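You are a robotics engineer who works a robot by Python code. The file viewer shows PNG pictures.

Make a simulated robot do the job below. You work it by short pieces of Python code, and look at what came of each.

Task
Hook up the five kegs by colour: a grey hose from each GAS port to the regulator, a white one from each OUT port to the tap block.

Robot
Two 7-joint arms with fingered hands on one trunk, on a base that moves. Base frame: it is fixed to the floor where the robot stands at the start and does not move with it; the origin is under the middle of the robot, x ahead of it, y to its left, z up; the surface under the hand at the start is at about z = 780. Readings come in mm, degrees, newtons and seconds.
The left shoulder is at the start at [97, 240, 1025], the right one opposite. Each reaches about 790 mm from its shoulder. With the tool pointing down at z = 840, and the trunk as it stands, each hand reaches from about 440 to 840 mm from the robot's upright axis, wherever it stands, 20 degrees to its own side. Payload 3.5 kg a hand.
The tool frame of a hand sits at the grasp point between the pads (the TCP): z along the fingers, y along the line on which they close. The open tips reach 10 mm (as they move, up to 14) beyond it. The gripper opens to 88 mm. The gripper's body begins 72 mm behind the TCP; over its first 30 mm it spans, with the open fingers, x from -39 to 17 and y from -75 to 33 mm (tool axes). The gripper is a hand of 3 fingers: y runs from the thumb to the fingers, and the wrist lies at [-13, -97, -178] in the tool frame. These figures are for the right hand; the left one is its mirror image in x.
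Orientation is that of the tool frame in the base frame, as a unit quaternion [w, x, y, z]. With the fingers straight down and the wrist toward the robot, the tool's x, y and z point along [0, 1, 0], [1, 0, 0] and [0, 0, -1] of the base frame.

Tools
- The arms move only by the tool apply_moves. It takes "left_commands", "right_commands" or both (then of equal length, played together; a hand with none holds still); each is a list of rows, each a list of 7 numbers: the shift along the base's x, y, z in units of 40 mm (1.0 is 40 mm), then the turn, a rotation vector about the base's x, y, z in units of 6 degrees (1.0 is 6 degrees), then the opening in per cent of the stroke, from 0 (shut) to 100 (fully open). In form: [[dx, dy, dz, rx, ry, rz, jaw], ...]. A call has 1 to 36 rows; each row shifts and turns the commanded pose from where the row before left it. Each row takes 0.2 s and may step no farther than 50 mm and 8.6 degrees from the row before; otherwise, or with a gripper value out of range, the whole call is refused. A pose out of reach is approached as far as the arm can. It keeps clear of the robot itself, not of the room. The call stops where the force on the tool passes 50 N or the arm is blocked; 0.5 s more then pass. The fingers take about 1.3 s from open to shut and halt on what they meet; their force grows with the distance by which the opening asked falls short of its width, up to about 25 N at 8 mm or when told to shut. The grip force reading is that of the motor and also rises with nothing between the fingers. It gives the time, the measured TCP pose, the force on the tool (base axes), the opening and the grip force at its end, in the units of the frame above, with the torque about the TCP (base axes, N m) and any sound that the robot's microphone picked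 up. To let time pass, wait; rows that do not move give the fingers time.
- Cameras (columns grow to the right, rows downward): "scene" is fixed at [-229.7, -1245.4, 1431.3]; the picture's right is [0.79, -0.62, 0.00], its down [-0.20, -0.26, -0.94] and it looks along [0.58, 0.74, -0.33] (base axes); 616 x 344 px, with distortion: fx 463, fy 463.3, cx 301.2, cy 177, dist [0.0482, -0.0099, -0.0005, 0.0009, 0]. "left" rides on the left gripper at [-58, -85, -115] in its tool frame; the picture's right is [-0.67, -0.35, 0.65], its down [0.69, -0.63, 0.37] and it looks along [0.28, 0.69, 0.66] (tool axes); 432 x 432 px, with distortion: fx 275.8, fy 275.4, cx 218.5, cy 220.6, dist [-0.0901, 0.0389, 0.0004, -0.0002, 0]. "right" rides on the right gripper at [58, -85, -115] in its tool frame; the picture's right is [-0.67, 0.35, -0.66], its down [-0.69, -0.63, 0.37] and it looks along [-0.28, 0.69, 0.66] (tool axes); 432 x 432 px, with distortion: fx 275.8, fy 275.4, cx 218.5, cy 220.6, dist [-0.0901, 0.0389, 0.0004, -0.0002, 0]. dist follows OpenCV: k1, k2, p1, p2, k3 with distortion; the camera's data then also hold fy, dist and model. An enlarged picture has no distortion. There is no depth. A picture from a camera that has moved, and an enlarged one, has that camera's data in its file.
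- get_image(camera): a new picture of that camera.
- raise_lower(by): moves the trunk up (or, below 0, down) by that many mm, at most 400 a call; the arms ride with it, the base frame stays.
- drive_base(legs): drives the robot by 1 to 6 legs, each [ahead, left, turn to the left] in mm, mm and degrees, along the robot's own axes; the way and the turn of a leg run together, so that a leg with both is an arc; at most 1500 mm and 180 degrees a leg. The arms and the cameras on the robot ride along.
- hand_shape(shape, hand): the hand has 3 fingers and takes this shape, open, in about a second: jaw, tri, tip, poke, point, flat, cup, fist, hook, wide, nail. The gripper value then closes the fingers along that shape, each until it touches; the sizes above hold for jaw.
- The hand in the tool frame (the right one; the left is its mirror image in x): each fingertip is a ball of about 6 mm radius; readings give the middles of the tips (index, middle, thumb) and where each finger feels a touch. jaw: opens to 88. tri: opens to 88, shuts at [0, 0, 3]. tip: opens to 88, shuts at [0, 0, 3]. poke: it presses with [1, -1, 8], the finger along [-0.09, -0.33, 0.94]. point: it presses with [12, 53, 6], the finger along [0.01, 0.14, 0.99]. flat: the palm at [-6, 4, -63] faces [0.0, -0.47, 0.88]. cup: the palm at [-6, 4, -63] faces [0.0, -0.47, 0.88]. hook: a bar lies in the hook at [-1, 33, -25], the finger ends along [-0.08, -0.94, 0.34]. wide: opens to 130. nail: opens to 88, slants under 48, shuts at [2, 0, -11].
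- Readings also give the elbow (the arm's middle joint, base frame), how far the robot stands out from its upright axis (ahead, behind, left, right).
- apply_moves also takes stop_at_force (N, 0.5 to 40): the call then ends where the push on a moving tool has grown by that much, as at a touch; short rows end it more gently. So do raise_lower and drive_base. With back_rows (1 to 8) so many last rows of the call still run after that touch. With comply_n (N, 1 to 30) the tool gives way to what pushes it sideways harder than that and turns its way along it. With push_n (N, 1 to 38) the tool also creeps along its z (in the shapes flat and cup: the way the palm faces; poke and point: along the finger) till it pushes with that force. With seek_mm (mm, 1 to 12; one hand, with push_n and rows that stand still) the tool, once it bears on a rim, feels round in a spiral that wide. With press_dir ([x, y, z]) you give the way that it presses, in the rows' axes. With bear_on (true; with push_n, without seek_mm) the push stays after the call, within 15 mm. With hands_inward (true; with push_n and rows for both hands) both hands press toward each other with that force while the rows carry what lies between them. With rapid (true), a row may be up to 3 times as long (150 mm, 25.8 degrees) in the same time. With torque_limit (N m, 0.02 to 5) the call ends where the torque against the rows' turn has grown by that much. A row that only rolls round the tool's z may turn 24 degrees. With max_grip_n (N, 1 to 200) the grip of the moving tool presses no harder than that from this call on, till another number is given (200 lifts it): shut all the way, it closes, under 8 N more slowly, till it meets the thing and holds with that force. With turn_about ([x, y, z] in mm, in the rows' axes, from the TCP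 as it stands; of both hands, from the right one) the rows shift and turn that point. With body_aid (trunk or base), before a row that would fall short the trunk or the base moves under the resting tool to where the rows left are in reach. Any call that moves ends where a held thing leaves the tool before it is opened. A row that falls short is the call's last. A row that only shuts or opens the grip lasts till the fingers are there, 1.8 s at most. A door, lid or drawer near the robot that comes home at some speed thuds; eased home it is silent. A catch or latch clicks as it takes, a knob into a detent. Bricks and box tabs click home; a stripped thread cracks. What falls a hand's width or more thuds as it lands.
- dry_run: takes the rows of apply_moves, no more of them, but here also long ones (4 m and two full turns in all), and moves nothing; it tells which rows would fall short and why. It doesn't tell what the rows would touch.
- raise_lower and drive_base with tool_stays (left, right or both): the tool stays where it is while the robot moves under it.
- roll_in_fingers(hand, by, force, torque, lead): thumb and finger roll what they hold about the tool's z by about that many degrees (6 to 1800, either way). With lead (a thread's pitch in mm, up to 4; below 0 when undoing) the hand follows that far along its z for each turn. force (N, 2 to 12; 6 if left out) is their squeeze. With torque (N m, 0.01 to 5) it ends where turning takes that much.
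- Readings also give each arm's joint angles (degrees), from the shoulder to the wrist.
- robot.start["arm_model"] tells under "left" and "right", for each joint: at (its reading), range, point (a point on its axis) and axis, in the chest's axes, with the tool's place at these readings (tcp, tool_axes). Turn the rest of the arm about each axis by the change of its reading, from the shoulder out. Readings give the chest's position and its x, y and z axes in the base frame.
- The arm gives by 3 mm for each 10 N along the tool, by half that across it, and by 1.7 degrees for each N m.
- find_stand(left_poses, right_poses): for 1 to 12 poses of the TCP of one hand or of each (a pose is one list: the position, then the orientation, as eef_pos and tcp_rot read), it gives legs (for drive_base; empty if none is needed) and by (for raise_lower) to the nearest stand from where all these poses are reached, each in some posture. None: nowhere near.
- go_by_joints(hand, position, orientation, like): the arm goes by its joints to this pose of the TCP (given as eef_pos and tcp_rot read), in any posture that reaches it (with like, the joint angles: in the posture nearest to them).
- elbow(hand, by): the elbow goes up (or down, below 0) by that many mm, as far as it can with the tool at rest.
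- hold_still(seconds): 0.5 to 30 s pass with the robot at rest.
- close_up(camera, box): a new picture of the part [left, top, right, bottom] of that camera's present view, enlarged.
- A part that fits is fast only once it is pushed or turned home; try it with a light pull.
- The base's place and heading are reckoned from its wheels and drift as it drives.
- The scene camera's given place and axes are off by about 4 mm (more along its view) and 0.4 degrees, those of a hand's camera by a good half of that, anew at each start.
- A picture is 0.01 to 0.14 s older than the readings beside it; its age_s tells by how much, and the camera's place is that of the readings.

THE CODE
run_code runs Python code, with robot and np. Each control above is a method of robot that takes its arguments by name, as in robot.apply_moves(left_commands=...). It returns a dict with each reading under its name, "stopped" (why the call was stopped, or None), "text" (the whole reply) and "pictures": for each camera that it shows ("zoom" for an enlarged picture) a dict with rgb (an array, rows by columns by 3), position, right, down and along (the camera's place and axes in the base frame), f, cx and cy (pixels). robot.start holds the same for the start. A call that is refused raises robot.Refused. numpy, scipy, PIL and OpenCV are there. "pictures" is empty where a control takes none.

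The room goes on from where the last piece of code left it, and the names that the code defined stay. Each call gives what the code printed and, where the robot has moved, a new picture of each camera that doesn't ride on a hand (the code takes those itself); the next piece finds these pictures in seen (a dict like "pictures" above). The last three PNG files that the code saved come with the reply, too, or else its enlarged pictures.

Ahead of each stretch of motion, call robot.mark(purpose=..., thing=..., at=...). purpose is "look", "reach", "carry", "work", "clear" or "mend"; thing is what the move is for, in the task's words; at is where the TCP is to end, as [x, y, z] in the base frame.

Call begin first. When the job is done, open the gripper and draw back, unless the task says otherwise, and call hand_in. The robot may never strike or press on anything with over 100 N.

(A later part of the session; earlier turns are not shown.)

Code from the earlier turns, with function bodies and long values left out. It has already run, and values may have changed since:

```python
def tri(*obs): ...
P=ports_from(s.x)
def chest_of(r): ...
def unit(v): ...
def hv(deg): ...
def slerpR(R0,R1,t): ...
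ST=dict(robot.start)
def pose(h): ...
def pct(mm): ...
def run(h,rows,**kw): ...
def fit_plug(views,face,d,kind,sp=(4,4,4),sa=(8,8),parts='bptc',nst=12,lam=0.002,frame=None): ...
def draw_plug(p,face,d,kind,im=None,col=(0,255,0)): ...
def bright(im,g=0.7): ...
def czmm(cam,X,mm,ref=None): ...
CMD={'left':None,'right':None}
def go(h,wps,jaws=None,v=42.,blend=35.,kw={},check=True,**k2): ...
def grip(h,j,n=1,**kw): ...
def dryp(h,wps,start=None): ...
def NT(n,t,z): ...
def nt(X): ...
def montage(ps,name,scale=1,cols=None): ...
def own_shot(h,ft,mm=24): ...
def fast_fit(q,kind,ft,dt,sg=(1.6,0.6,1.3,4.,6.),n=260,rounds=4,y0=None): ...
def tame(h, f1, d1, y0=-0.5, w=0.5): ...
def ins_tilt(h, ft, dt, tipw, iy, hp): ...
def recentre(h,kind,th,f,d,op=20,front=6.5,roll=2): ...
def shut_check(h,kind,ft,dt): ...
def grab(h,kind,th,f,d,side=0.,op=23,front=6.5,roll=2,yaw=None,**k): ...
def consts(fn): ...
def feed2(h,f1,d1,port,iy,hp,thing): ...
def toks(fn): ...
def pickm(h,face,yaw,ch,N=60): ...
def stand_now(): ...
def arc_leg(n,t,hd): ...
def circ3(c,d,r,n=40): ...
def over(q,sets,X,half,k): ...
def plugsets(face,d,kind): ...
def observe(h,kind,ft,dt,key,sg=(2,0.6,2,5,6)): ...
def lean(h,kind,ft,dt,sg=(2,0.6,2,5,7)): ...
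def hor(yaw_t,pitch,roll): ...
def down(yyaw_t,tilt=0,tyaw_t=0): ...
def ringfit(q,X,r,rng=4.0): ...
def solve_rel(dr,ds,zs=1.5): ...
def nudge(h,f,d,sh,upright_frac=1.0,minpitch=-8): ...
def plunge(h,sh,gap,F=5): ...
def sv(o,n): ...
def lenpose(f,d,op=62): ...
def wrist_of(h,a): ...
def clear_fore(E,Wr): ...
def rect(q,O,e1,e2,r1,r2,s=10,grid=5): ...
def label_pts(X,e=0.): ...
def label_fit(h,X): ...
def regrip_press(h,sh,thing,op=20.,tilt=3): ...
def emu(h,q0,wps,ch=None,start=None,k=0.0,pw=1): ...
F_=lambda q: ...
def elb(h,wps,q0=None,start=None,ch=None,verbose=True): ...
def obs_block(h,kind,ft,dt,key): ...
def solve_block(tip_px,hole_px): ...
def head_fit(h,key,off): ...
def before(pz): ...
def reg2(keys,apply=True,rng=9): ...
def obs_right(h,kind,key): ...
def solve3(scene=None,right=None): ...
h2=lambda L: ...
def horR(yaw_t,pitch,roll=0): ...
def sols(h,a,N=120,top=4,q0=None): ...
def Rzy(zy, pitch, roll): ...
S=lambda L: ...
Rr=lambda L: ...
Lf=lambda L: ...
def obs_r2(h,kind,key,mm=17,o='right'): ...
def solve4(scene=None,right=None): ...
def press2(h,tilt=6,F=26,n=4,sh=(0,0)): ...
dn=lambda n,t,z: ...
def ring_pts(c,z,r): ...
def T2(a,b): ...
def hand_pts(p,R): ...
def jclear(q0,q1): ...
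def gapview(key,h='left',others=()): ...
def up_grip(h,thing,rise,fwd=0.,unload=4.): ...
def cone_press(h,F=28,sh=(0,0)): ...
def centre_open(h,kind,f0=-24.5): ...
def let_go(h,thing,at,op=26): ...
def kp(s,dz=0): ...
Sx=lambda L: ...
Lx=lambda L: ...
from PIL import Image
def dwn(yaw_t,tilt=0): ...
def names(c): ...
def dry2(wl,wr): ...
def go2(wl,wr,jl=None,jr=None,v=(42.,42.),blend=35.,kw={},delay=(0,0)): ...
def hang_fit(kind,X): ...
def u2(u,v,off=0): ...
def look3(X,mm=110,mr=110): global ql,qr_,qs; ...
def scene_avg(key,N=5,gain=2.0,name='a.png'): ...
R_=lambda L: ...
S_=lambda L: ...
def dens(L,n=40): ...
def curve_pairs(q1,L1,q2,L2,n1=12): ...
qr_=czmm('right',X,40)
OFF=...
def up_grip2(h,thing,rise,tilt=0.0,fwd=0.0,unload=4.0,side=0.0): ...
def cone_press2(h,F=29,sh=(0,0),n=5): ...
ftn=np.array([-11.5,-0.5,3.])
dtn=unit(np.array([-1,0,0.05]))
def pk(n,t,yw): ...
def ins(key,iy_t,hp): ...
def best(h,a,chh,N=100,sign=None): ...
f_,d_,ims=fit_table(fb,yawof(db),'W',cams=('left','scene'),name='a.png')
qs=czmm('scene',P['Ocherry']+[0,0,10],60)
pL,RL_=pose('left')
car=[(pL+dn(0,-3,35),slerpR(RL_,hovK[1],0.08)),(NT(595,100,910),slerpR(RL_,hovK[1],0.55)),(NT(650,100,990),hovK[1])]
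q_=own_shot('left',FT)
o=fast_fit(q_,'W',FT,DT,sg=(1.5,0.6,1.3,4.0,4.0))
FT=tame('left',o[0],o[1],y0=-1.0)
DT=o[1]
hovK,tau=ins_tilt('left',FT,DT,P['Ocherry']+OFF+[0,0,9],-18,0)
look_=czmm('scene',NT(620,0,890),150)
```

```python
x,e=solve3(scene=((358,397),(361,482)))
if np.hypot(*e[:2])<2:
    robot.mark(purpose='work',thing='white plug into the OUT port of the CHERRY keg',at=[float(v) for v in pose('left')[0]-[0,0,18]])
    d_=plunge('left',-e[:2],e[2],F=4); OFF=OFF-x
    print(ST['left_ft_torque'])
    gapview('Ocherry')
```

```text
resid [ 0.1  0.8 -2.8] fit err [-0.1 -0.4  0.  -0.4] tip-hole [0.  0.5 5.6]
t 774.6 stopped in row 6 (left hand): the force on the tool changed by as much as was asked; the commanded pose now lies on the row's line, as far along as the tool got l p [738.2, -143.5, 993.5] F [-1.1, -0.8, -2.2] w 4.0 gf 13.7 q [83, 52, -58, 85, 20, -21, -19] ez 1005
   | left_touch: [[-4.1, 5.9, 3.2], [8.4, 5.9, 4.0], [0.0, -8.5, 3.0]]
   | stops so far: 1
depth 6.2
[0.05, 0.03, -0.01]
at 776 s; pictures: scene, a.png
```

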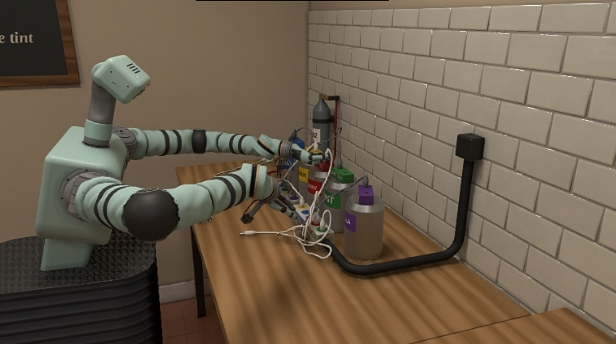

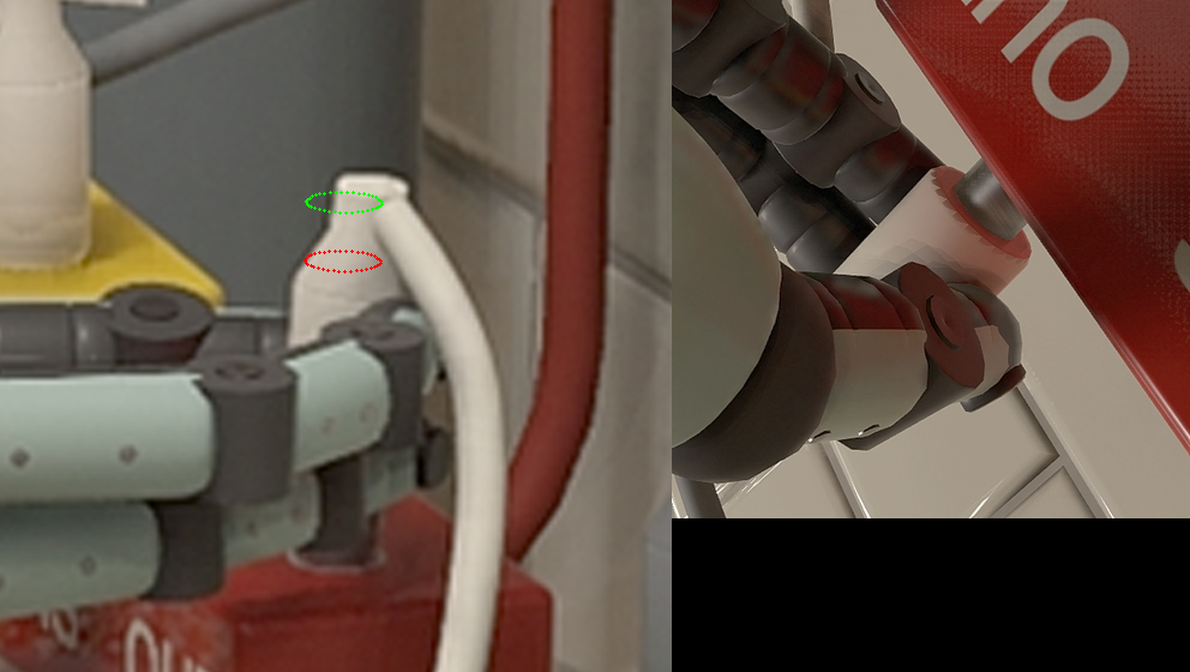

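```python
z_a=pose('left')[0][2]; b_=-hv(-18)*0.8
s_=press2('left',tilt=0,F=14,n=3,sh=(b_[0],b_[1]))
print(s_,'went',z_a-pose('left')[0][2],ST['left_ft_torque'])
gapview('Ocherry')
```

```text
t 777.3  l p [735.5, -142.4, 985.3] F [0.5, -0.2, 11.4] w 2.3 gf 24.8 q [81, 51, -56, 84, 17, -20, -20] ez 993
   | left_touch: [[-3.8, 6.2, 3.4], [12.0, 6.2, 4.3], [1.9, -9.3, 3.4]]
   | stops so far: 1
False went 8.200000000000045 [-0.02, -0.01, -0.03]
at 778 s; pictures: scene, a.png
```

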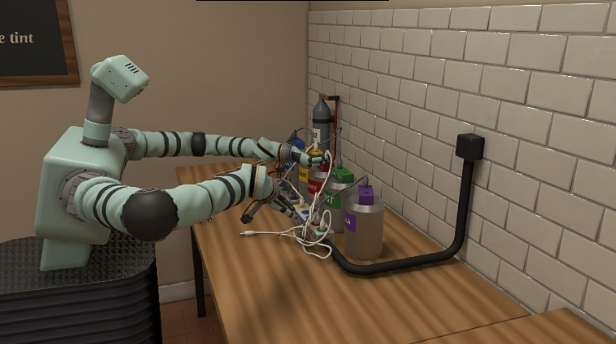

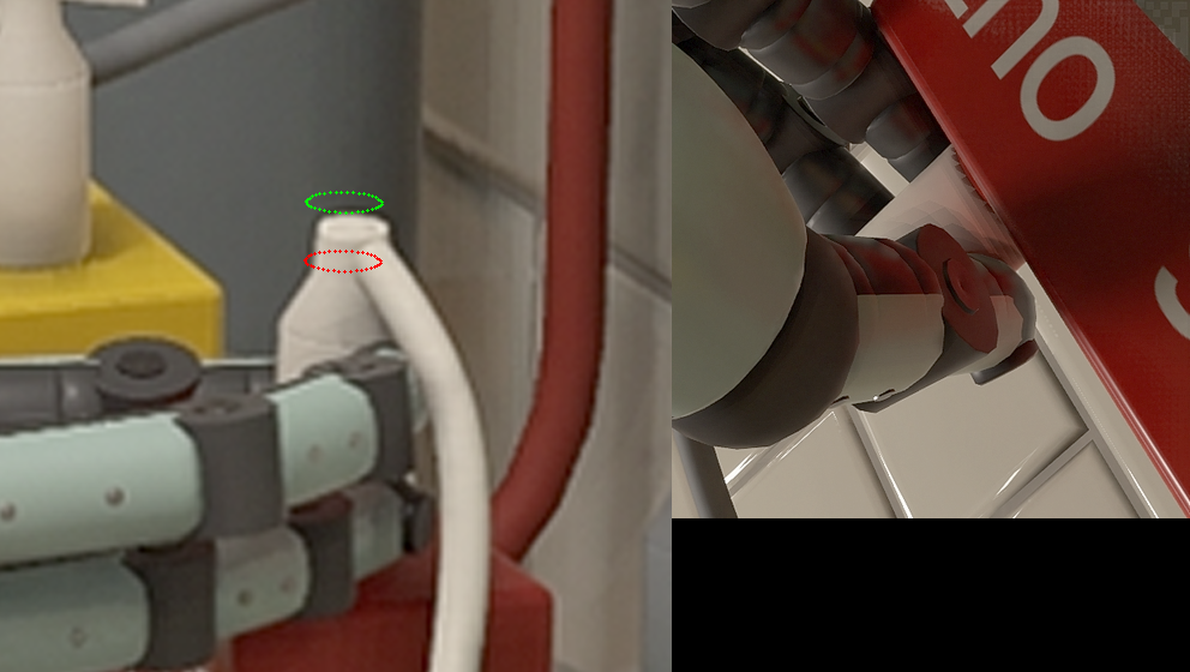

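```python
th_='white plug in the OUT port of the CHERRY keg'
up_grip2('left',th_,18,tilt=0,fwd=1.0)
print(ST['left_fingertips'])
gapview('Ocherry')
```

```text
t 779.0  l p [738.3, -142.5, 1001.7] F [-0.5, 2.7, -2.7] w 23.4 gf 0.1 q [85, 53, -59, 85, 21, -21, -20] ez 1014
   | stops so far: 1
rose [ 2.8 -0.1 16.4] pitch 1.8
[[-4.9, 17.0, 2.6], [9.6, 16.9, 1.7], [-0.2, -16.7, 1.6]]
at 780 s; pictures: scene, a.png
```

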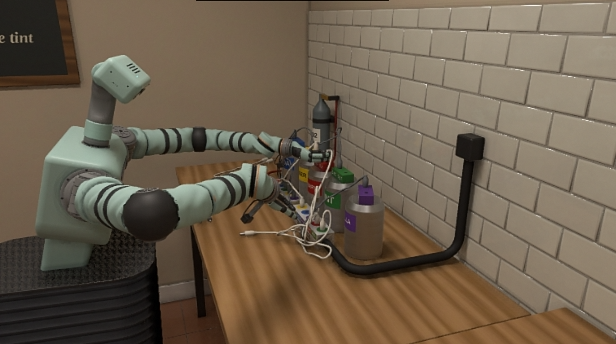

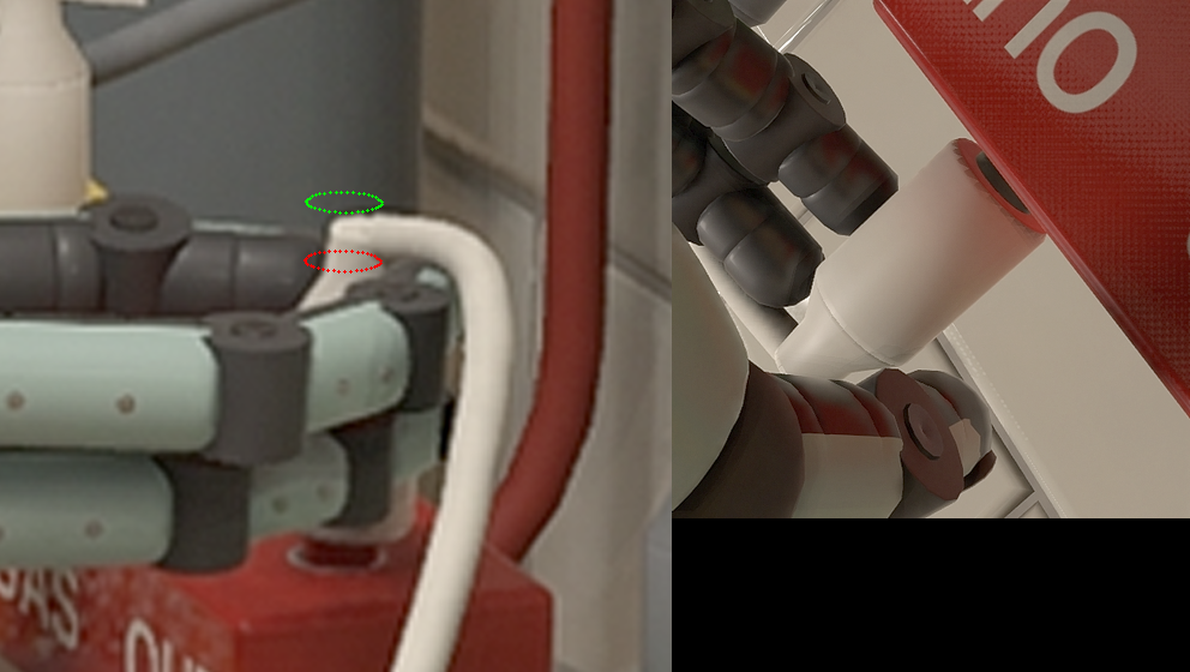

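```python
run('left',[[-0.01,0,0.055,0,0,0,pct(18)]]); CMD['left']=None
s_=cone_press2('left',F=29,sh=(0,0)); print(s_,ST['left_ft_torque'])
gapview('Ocherry')
```

```text
t 781.4  l p [738.0, -143.4, 1003.4] F [-1.6, -0.3, -3.4] w 19.4 gf 0.1 q [85, 53, -59, 85, 21, -21, -20] ez 1015
   | stops so far: 1
t 782.6  l p [737.3, -145.6, 1005.0] F [-1.6, -0.4, 0.4] w 9.4 gf 25.3 q [85, 53, -59, 85, 21, -21, -20] ez 1016
   | left_touch: [[-4.9, 3.6, 1.0], -, [-0.2, -11.6, 2.5]]
   | stops so far: 1
t 784.7  l p [733.4, -145.6, 992.8] F [-2.0, -2.4, 24.9] w 0.0 gf 25.7 q [82, 51, -57, 84, 17, -19, -20] ez 998
   | left_touch: [[-6.0, 3.5, 4.1], [9.1, 2.1, 4.7], [6.2, -11.0, 2.5]]
   | heard: snap
   | stops so far: 1
True [-0.19, -0.09, -0.1]
at 785 s; pictures: scene, a.png
```

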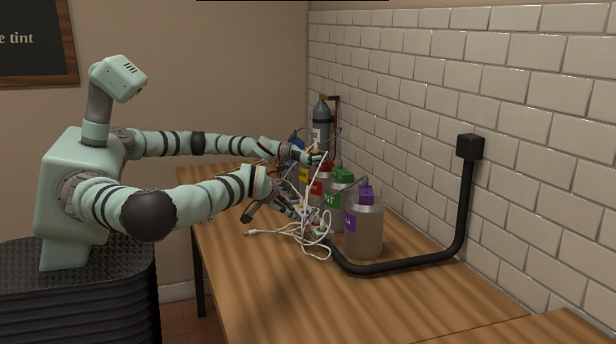

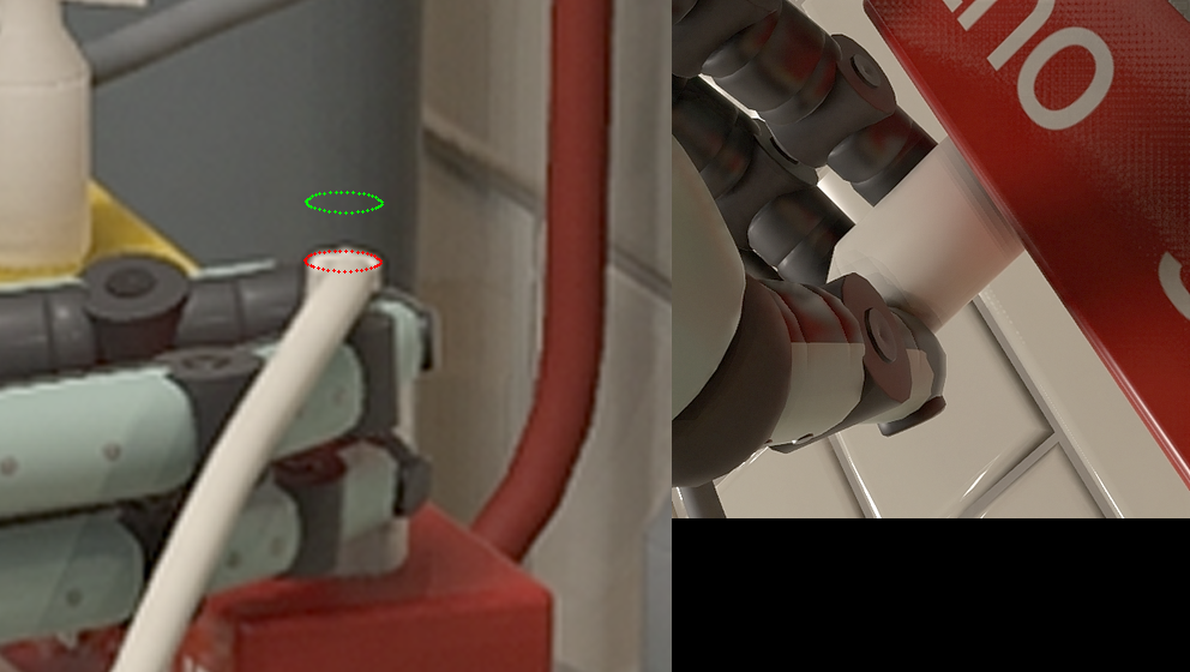

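```python
look3(NT(640,10,910),130,130)
q3=czmm('scene',NT(640,-10,900),60); Image.fromarray(bright(q3['rgb'])).resize((1232,692),Image.LANCZOS).save('c.png')
```

```text
at 785 s; pictures: a.png, b.png, c.png
```

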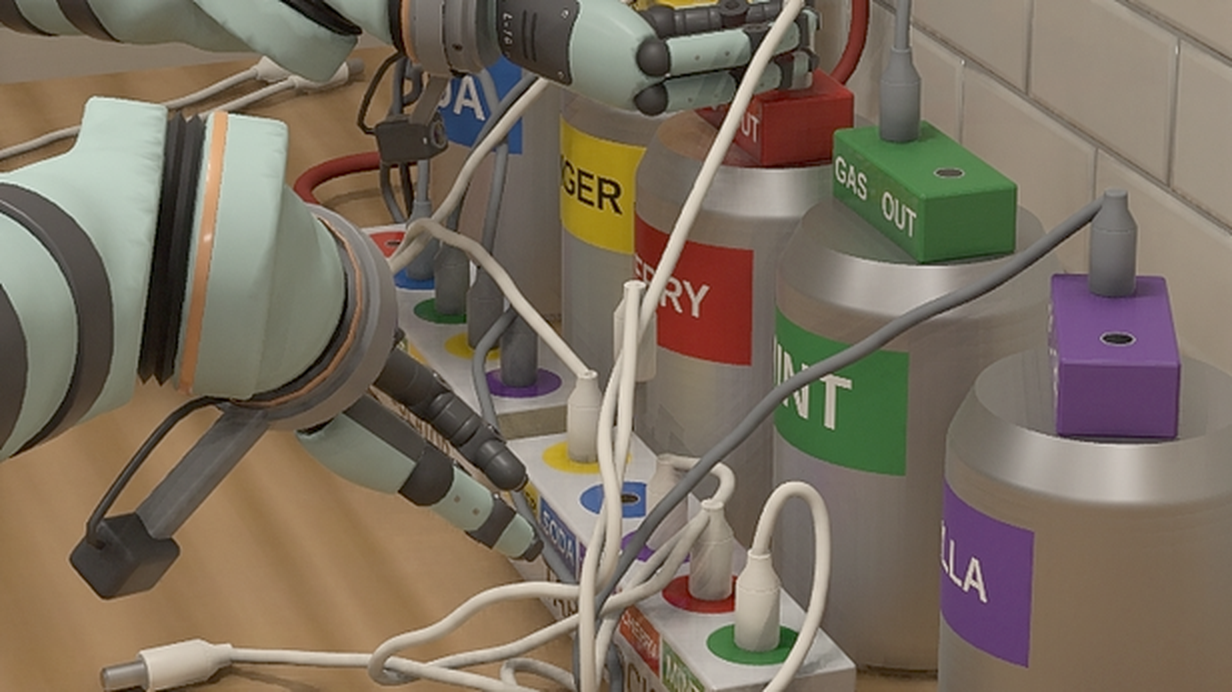

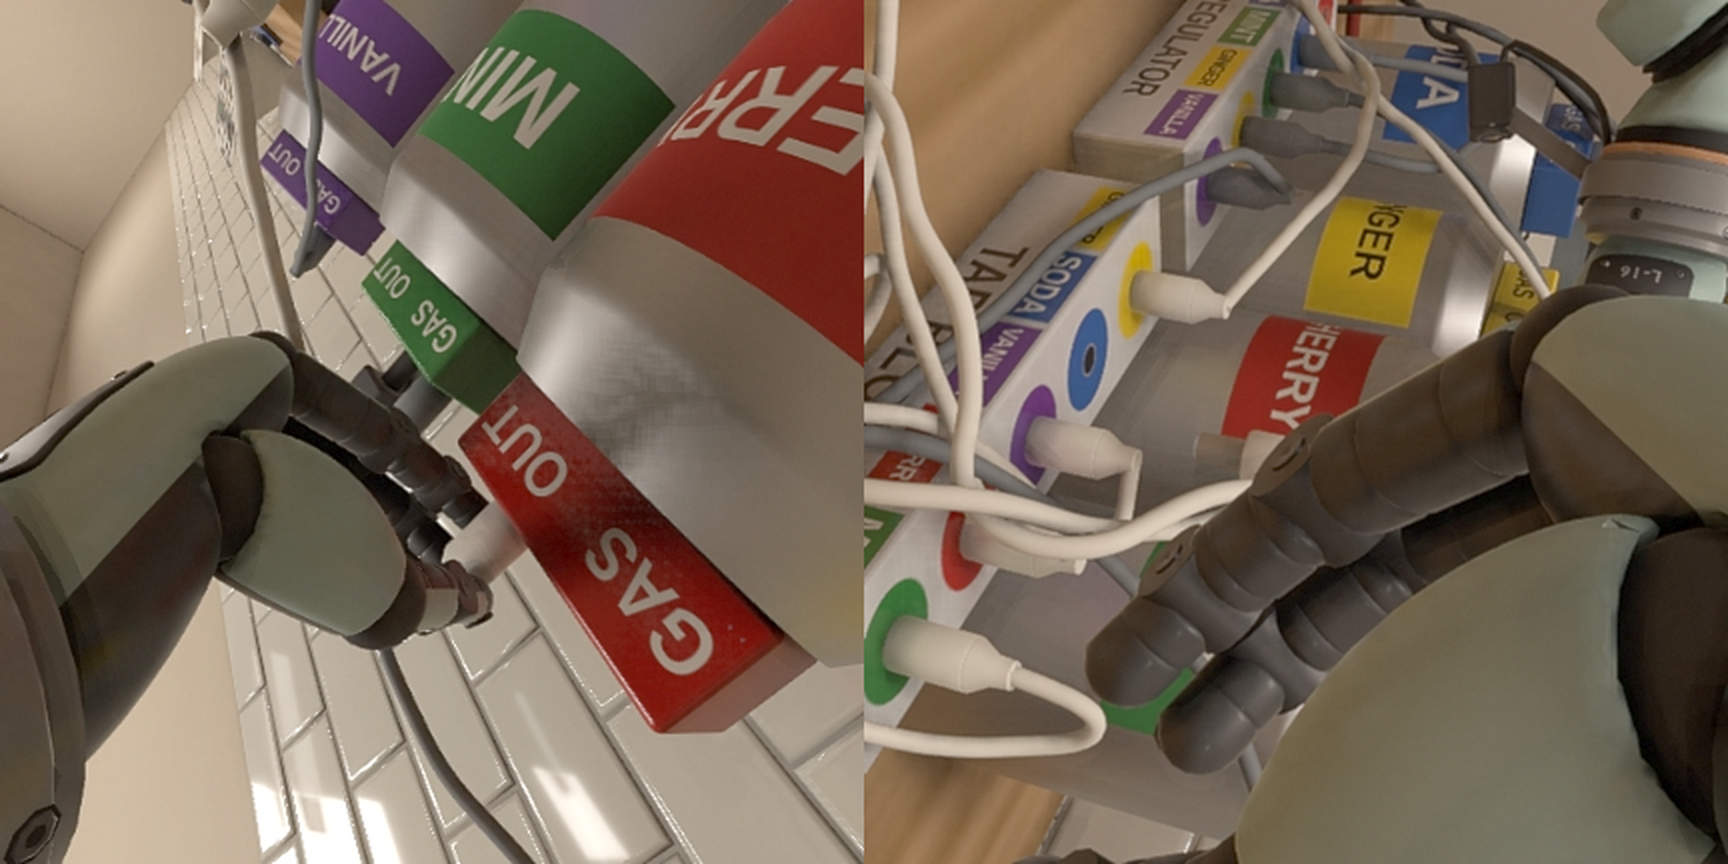

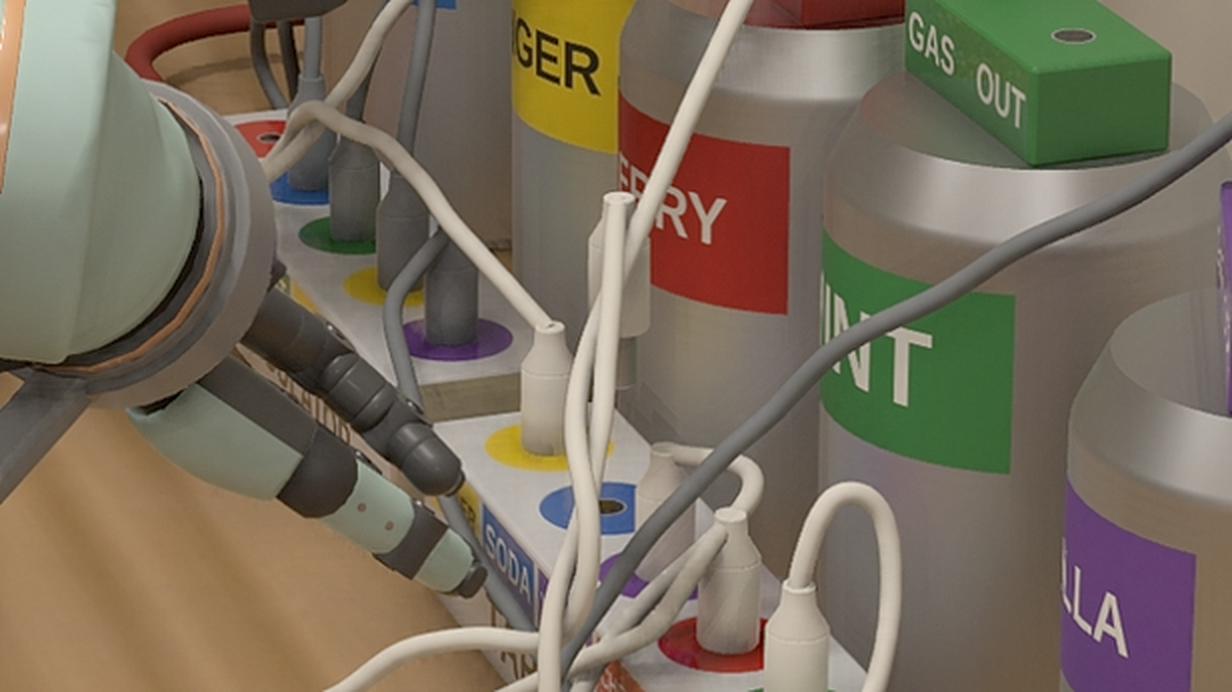

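```python
pL,RL_=pose('left')
let_go('left',th_,NT(590,90,950),op=23)
pL,RL_=pose('left')
wl=[(pL-RL_[:,2]*45+dn(0,4,6),RL_)]
r=go('left',wl,jaws=[pct(22)],v=10,kw=dict(stop_at_force=3))
look3(NT(640,10,910),130,130)
```

```text
t 786.2  l p [739.0, -142.4, 996.6] F [1.9, 1.7, -1.7] w 27.6 gf 0.1 q [84, 52, -58, 85, 20, -20, -20] ez 1008
   | stops so far: 1
t 788.8  l p [694.8, -128.1, 1003.1] F [0.1, -0.1, -0.3] w 22.1 gf 0.1 q [79, 56, -54, 98, 20, -30, -16] ez 1000
   | stops so far: 1
   err [-2.7 -3.3 -0.8] ang 0.08 rows 7
at 790 s; pictures: scene, a.png, b.png
```

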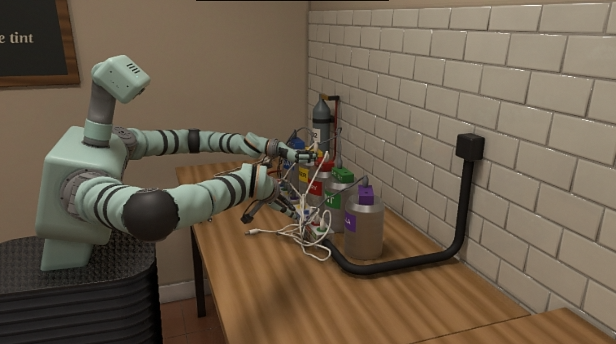

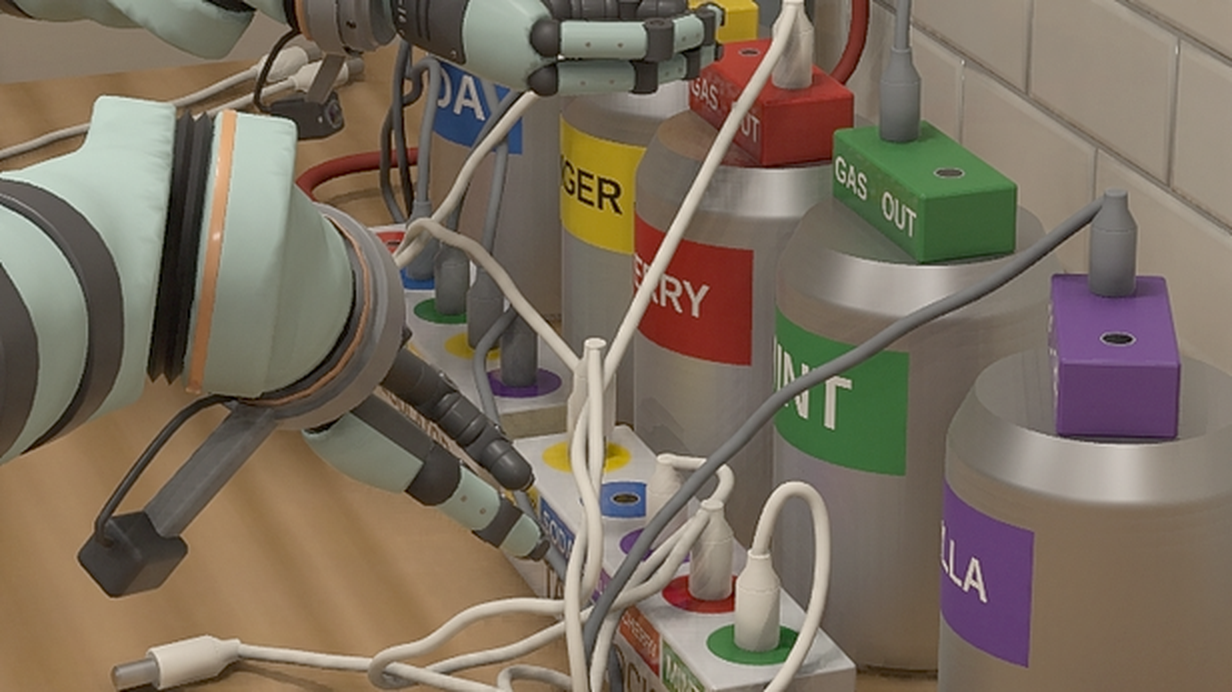

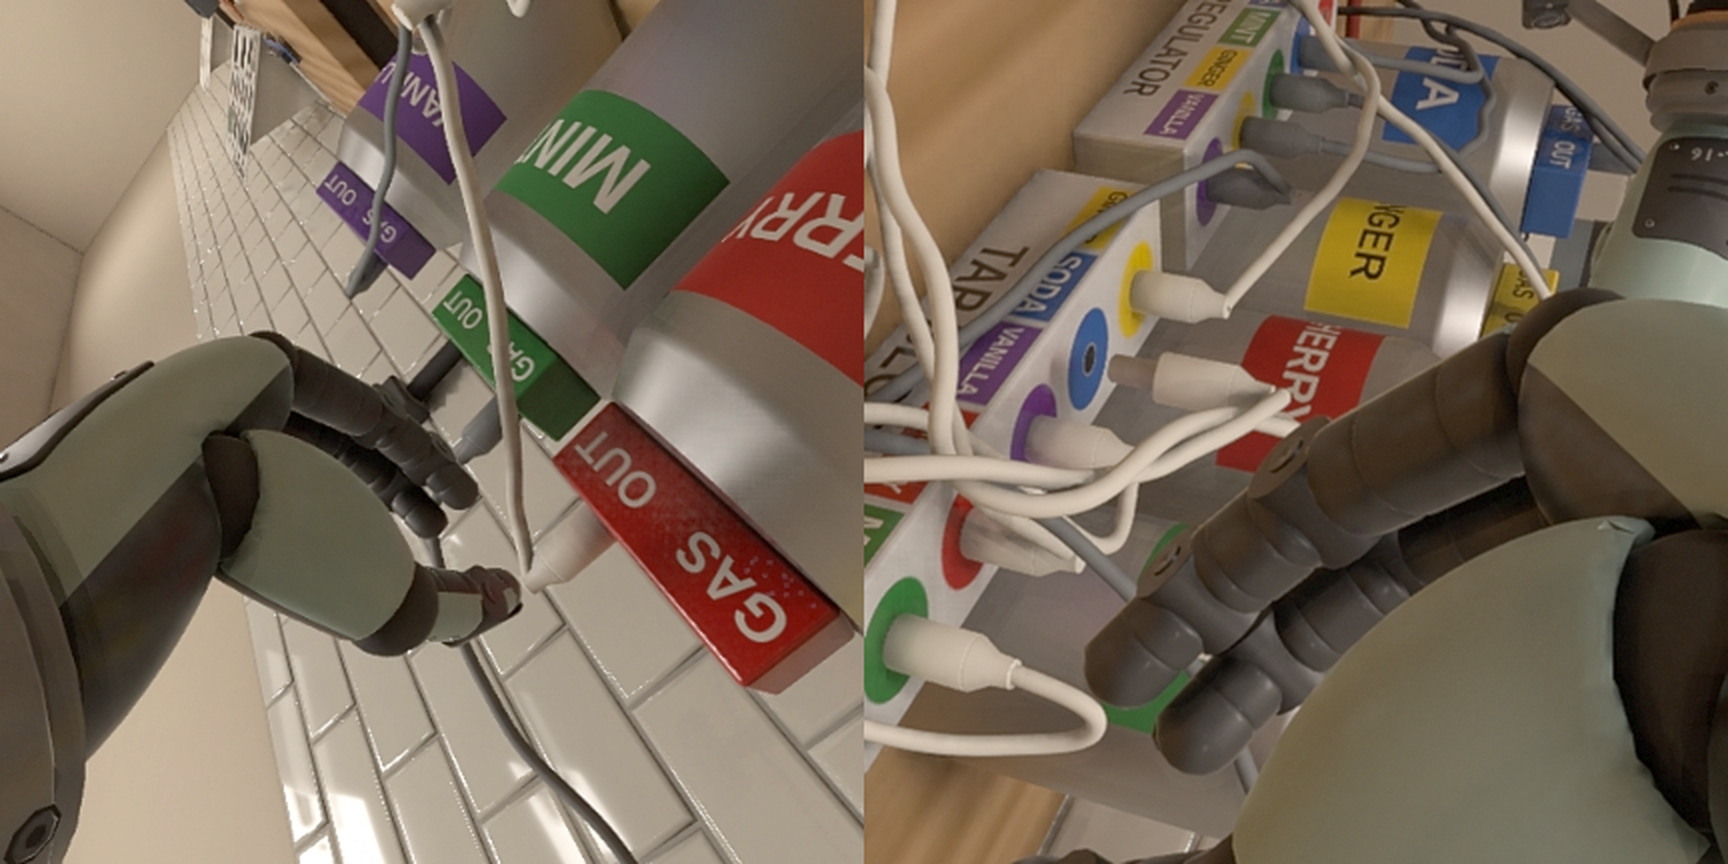

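```python
Xn,e=tri((qs,u2(595,345)),(qr_,u2(1287,392,864))); print('neck',nt(Xn).round(1),e)
vs=[czmm(c,Xn-[0,0,25],45) for c in('right','scene')]
fc,dd,sc=fit_plug(vs,Xn-[0,0,35.5],np.array([0,0,-1.]),'W',sp=(6,6,6),sa=(8,8))
print(nt(fc).round(1),dd.round(3),sc)
montage([np.array(bright(draw_plug(q_,fc,dd,'W'),0.8)) for q_ in vs],'a.png',1.5)
qs=czmm('scene',NT(600,-40,850),90); qr_=czmm('right',NT(600,-40,850),90)
Image.fromarray(bright(qs['rgb'])).resize((1232,692),Image.LANCZOS).save('b.png')
Image.fromarray(bright(qr_['rgb'])).resize((864,864),Image.LANCZOS).save('c.png')
```

```text
neck [632.7  18.6 905.8] [0.4, 0.4]
[631.4  12.3 868.8] [-0. -0. -1.] 0.3602151985001247
at 791 s; pictures: a.png, b.png, c.png
```

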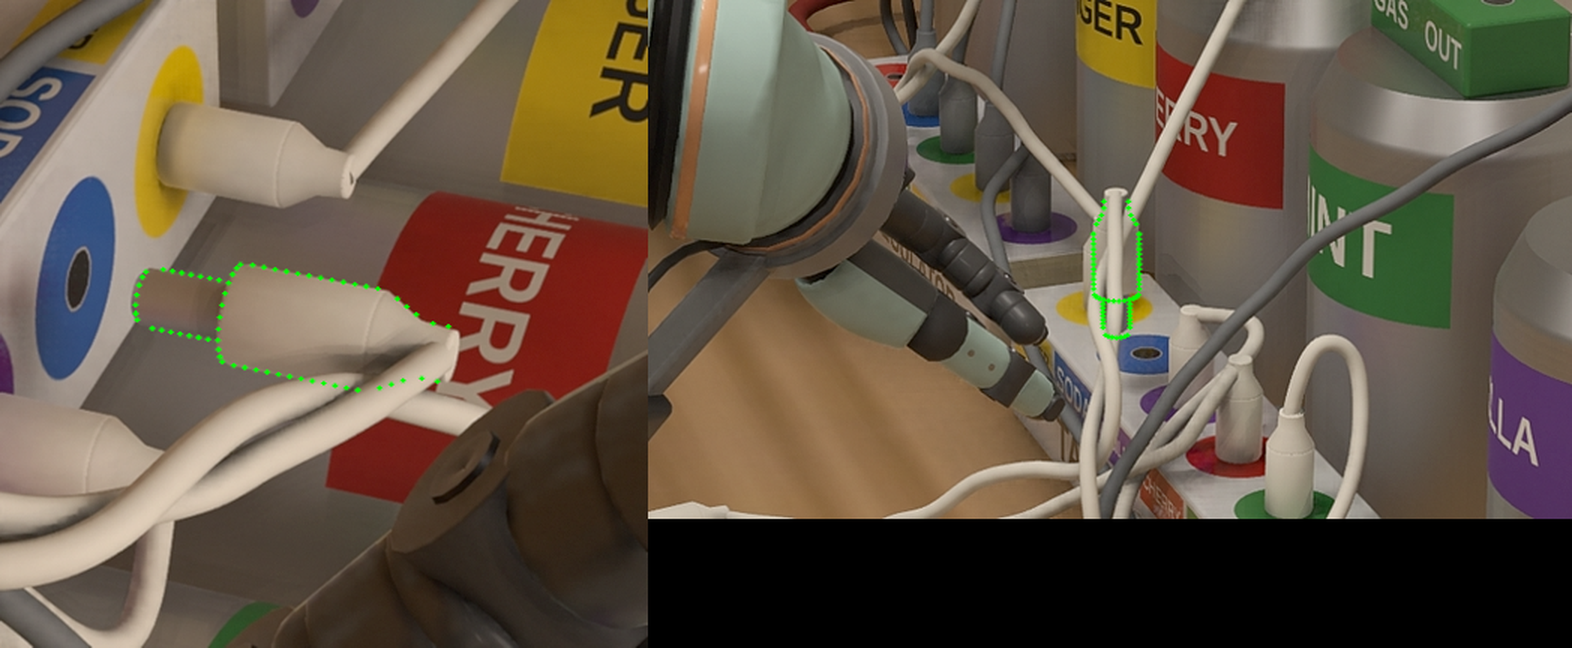

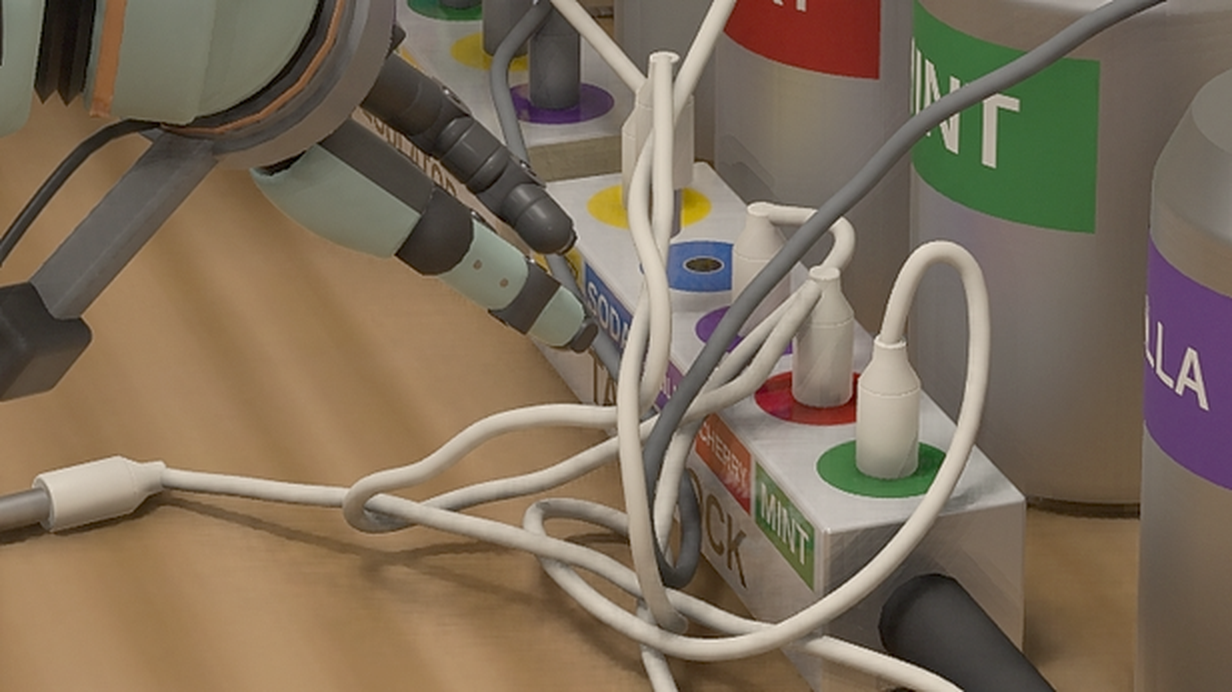

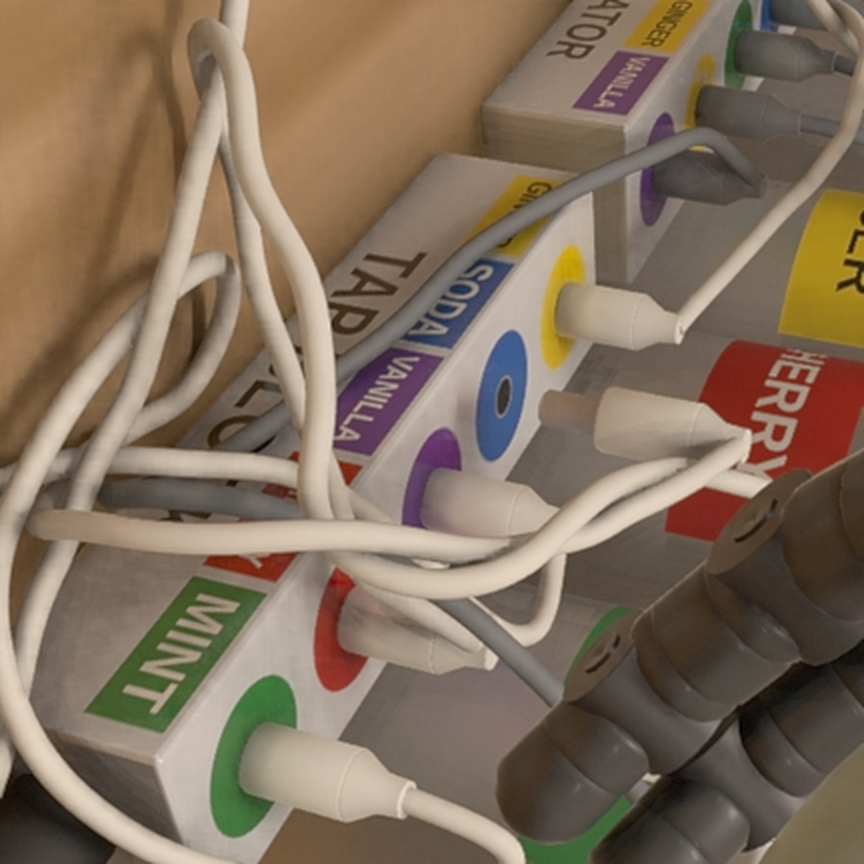

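```python
ch=chest_of(ST)
pL,RL_=pose('left')
hovM=ins_tilt('left',ftn,dtn,P['Omint']+OFF+[0,0,9],-18,0)[0]
for yw in(-25,-35,-45,-55):
    Rg=hor(yw,4,0); g_=(fc-Rg@np.array([-12.5,-0.5,3.4]),Rg); pre=(g_[0]-Rg[:,2]*45,Rg)
    wl=[(NT(620,105,985),slerpR(RL_,Rg,0.3)),(NT(585,70,915),slerpR(RL_,Rg,0.8)),pre,g_]
    car=[(NT(640,-10,950),slerpR(Rg,hovM[1],0.5)),(NT(690,-23,1015),hovM[1]),hovM]
    for k_,pw in((1,3),(7,3)):
        o=emu('left',ST['left_joint angles'],wl,k=k_,pw=pw); o2=emu('left',o[-1,:7],car,k=k_,pw=pw)
        print(yw,o[-1,:7].round(),'min|q6| %.0f clear %.0f err %.1f'%(abs(o[:,5]).min(),o[:,10].min(),o[:,11].max()),'| end',o2[-1,:7].round(),'min|q6| %.0f clear %.0f err %.1f'%(abs(o2[:,5]).min(),o2[:,10].min(),o2[:,11].max()))
    print('   cam',nt(g_[0]+Rg@np.array([-58,-85,-115.])).round(),'wrist',nt(wrist_of('left',g_)).round())
    dryp('left',wl+car)
```

```text
-25 [ 70.  48. -60.  92.   5.   3. -24.] min|q6| 1 clear 127 err 0.0 | end [ 92.  31. -58.  67.  18. -25. -18.] min|q6| 2 clear 138 err 0.0
-25 [ 70.  48. -60.  92.   6.   3. -25.] min|q6| 1 clear 127 err 0.0 | end [ 91.  31. -56.  67.  19. -25. -21.] min|q6| 2 clear 138 err 0.0
   cam [557. 140. 832.] wrist [510. 176. 907.]
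v 42 11 every row is in reach
left fingertips at the last pose, as now bent (base frame): [[708.0, -281.0, 1006.0], [708.0, -281.0, 1020.0], [719.0, -248.0, 1011.0]]
-35 [ 76.  50. -69.  85.   3.  22. -28.] min|q6| 1 clear 127 err 0.0 | end [ 92.  31. -58.  67.  18. -25. -18.] min|q6| 0 clear 137 err 0.0
-35 [ 77.  50. -69.  85.   4.  22. -28.] min|q6| 1 clear 127 err 0.0 | end [ 91.  31. -57.  67.  18. -25. -19.] min|q6| 0 clear 137 err 0.0
   cam [580. 151. 832.] wrist [540. 194. 907.]
v 42 12 every row is in reach
left fingertips at the last pose, as now bent (base frame): [[708.0, -281.0, 1006.0], [708.0, -281.0, 1020.0], [719.0, -249.0, 1011.0]]
-45 [ 82.  49. -75.  75.  -2.  41. -30.] min|q6| 0 clear 127 err 0.0 | end [ 92.  32. -59.  67.  17. -25. -16.] min|q6| 2 clear 135 err 0.0
-45 [ 82.  49. -75.  75.  -3.  41. -29.] min|q6| 0 clear 127 err 0.0 | end [ 93.  32. -60.  67.  16. -25. -15.] min|q6| 2 clear 135 err 0.0
   cam [605. 158. 832.] wrist [573. 207. 907.]
v 42 14 every row is in reach
left fingertips at the last pose, as now bent (base frame): [[708.0, -281.0, 1006.0], [708.0, -281.0, 1020.0], [719.0, -248.0, 1011.0]]
-55 [ 86.  45. -80.  62.  -9.  62. -33.] min|q6| 2 clear 127 err 0.0 | end [ 93.  32. -61.  67.  16. -25. -14.] min|q6| 1 clear 133 err 0.0
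-55 [ 85.  45. -78.  62. -12.  62. -32.] min|q6| 2 clear 127 err 0.0 | end [ 94.  33. -64.  67.  14. -24.  -9.] min|q6| 1 clear 133 err 0.0
   cam [631. 160. 832.] wrist [608. 214. 907.]
v 42 17 every row is in reach
left fingertips at the last pose, as now bent (base frame): [[708.0, -281.0, 1006.0], [708.0, -281.0, 1020.0], [719.0, -248.0, 1011.0]]
at 791 s; pictures: scene
```

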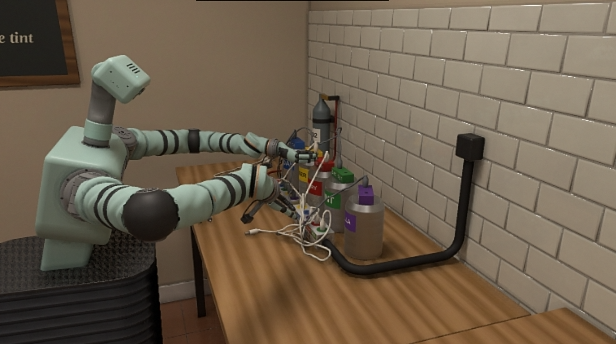

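```python
Rg=hor(-35,4,0); g_=(fc-Rg@np.array([-6,-0.5,3.4]),Rg); pre=(g_[0]-Rg[:,2]*45,Rg)
wl=[(NT(620,105,985),slerpR(RL_,Rg,0.3)),(NT(585,70,915),slerpR(RL_,Rg,0.8)),pre]
robot.mark(purpose='reach',thing='free plug of the white mint hose',at=[float(x) for x in g_[0]])
r=go('left',wl,jaws=[pct(23)]*3,v=30,blend=25)
X=fc+[0,0,12]
qs=czmm('scene',X,50); qr_=czmm('right',X,50); ql=czmm('left',X+dn(-5,-15,0),55)
Image.fromarray(bright(qs['rgb'])).resize((1232,692),Image.LANCZOS).save('a.png')
Image.fromarray(np.hstack([bright(ql['rgb']),bright(qr_['rgb'])])).resize((1728,864),Image.LANCZOS).save('b.png')
```

```text
t 793.5  l p [574.5, -150.1, 877.0] F [-0.1, 0.1, 0.0] w 23.2 gf 0.0 q [69, 57, -64, 97, 4, 18, -29] ez 956
   | stops so far: 1
   err [ 1.   1.4 -1.2] ang 0.58 rows 10
at 794 s; pictures: scene, a.png, b.png
```

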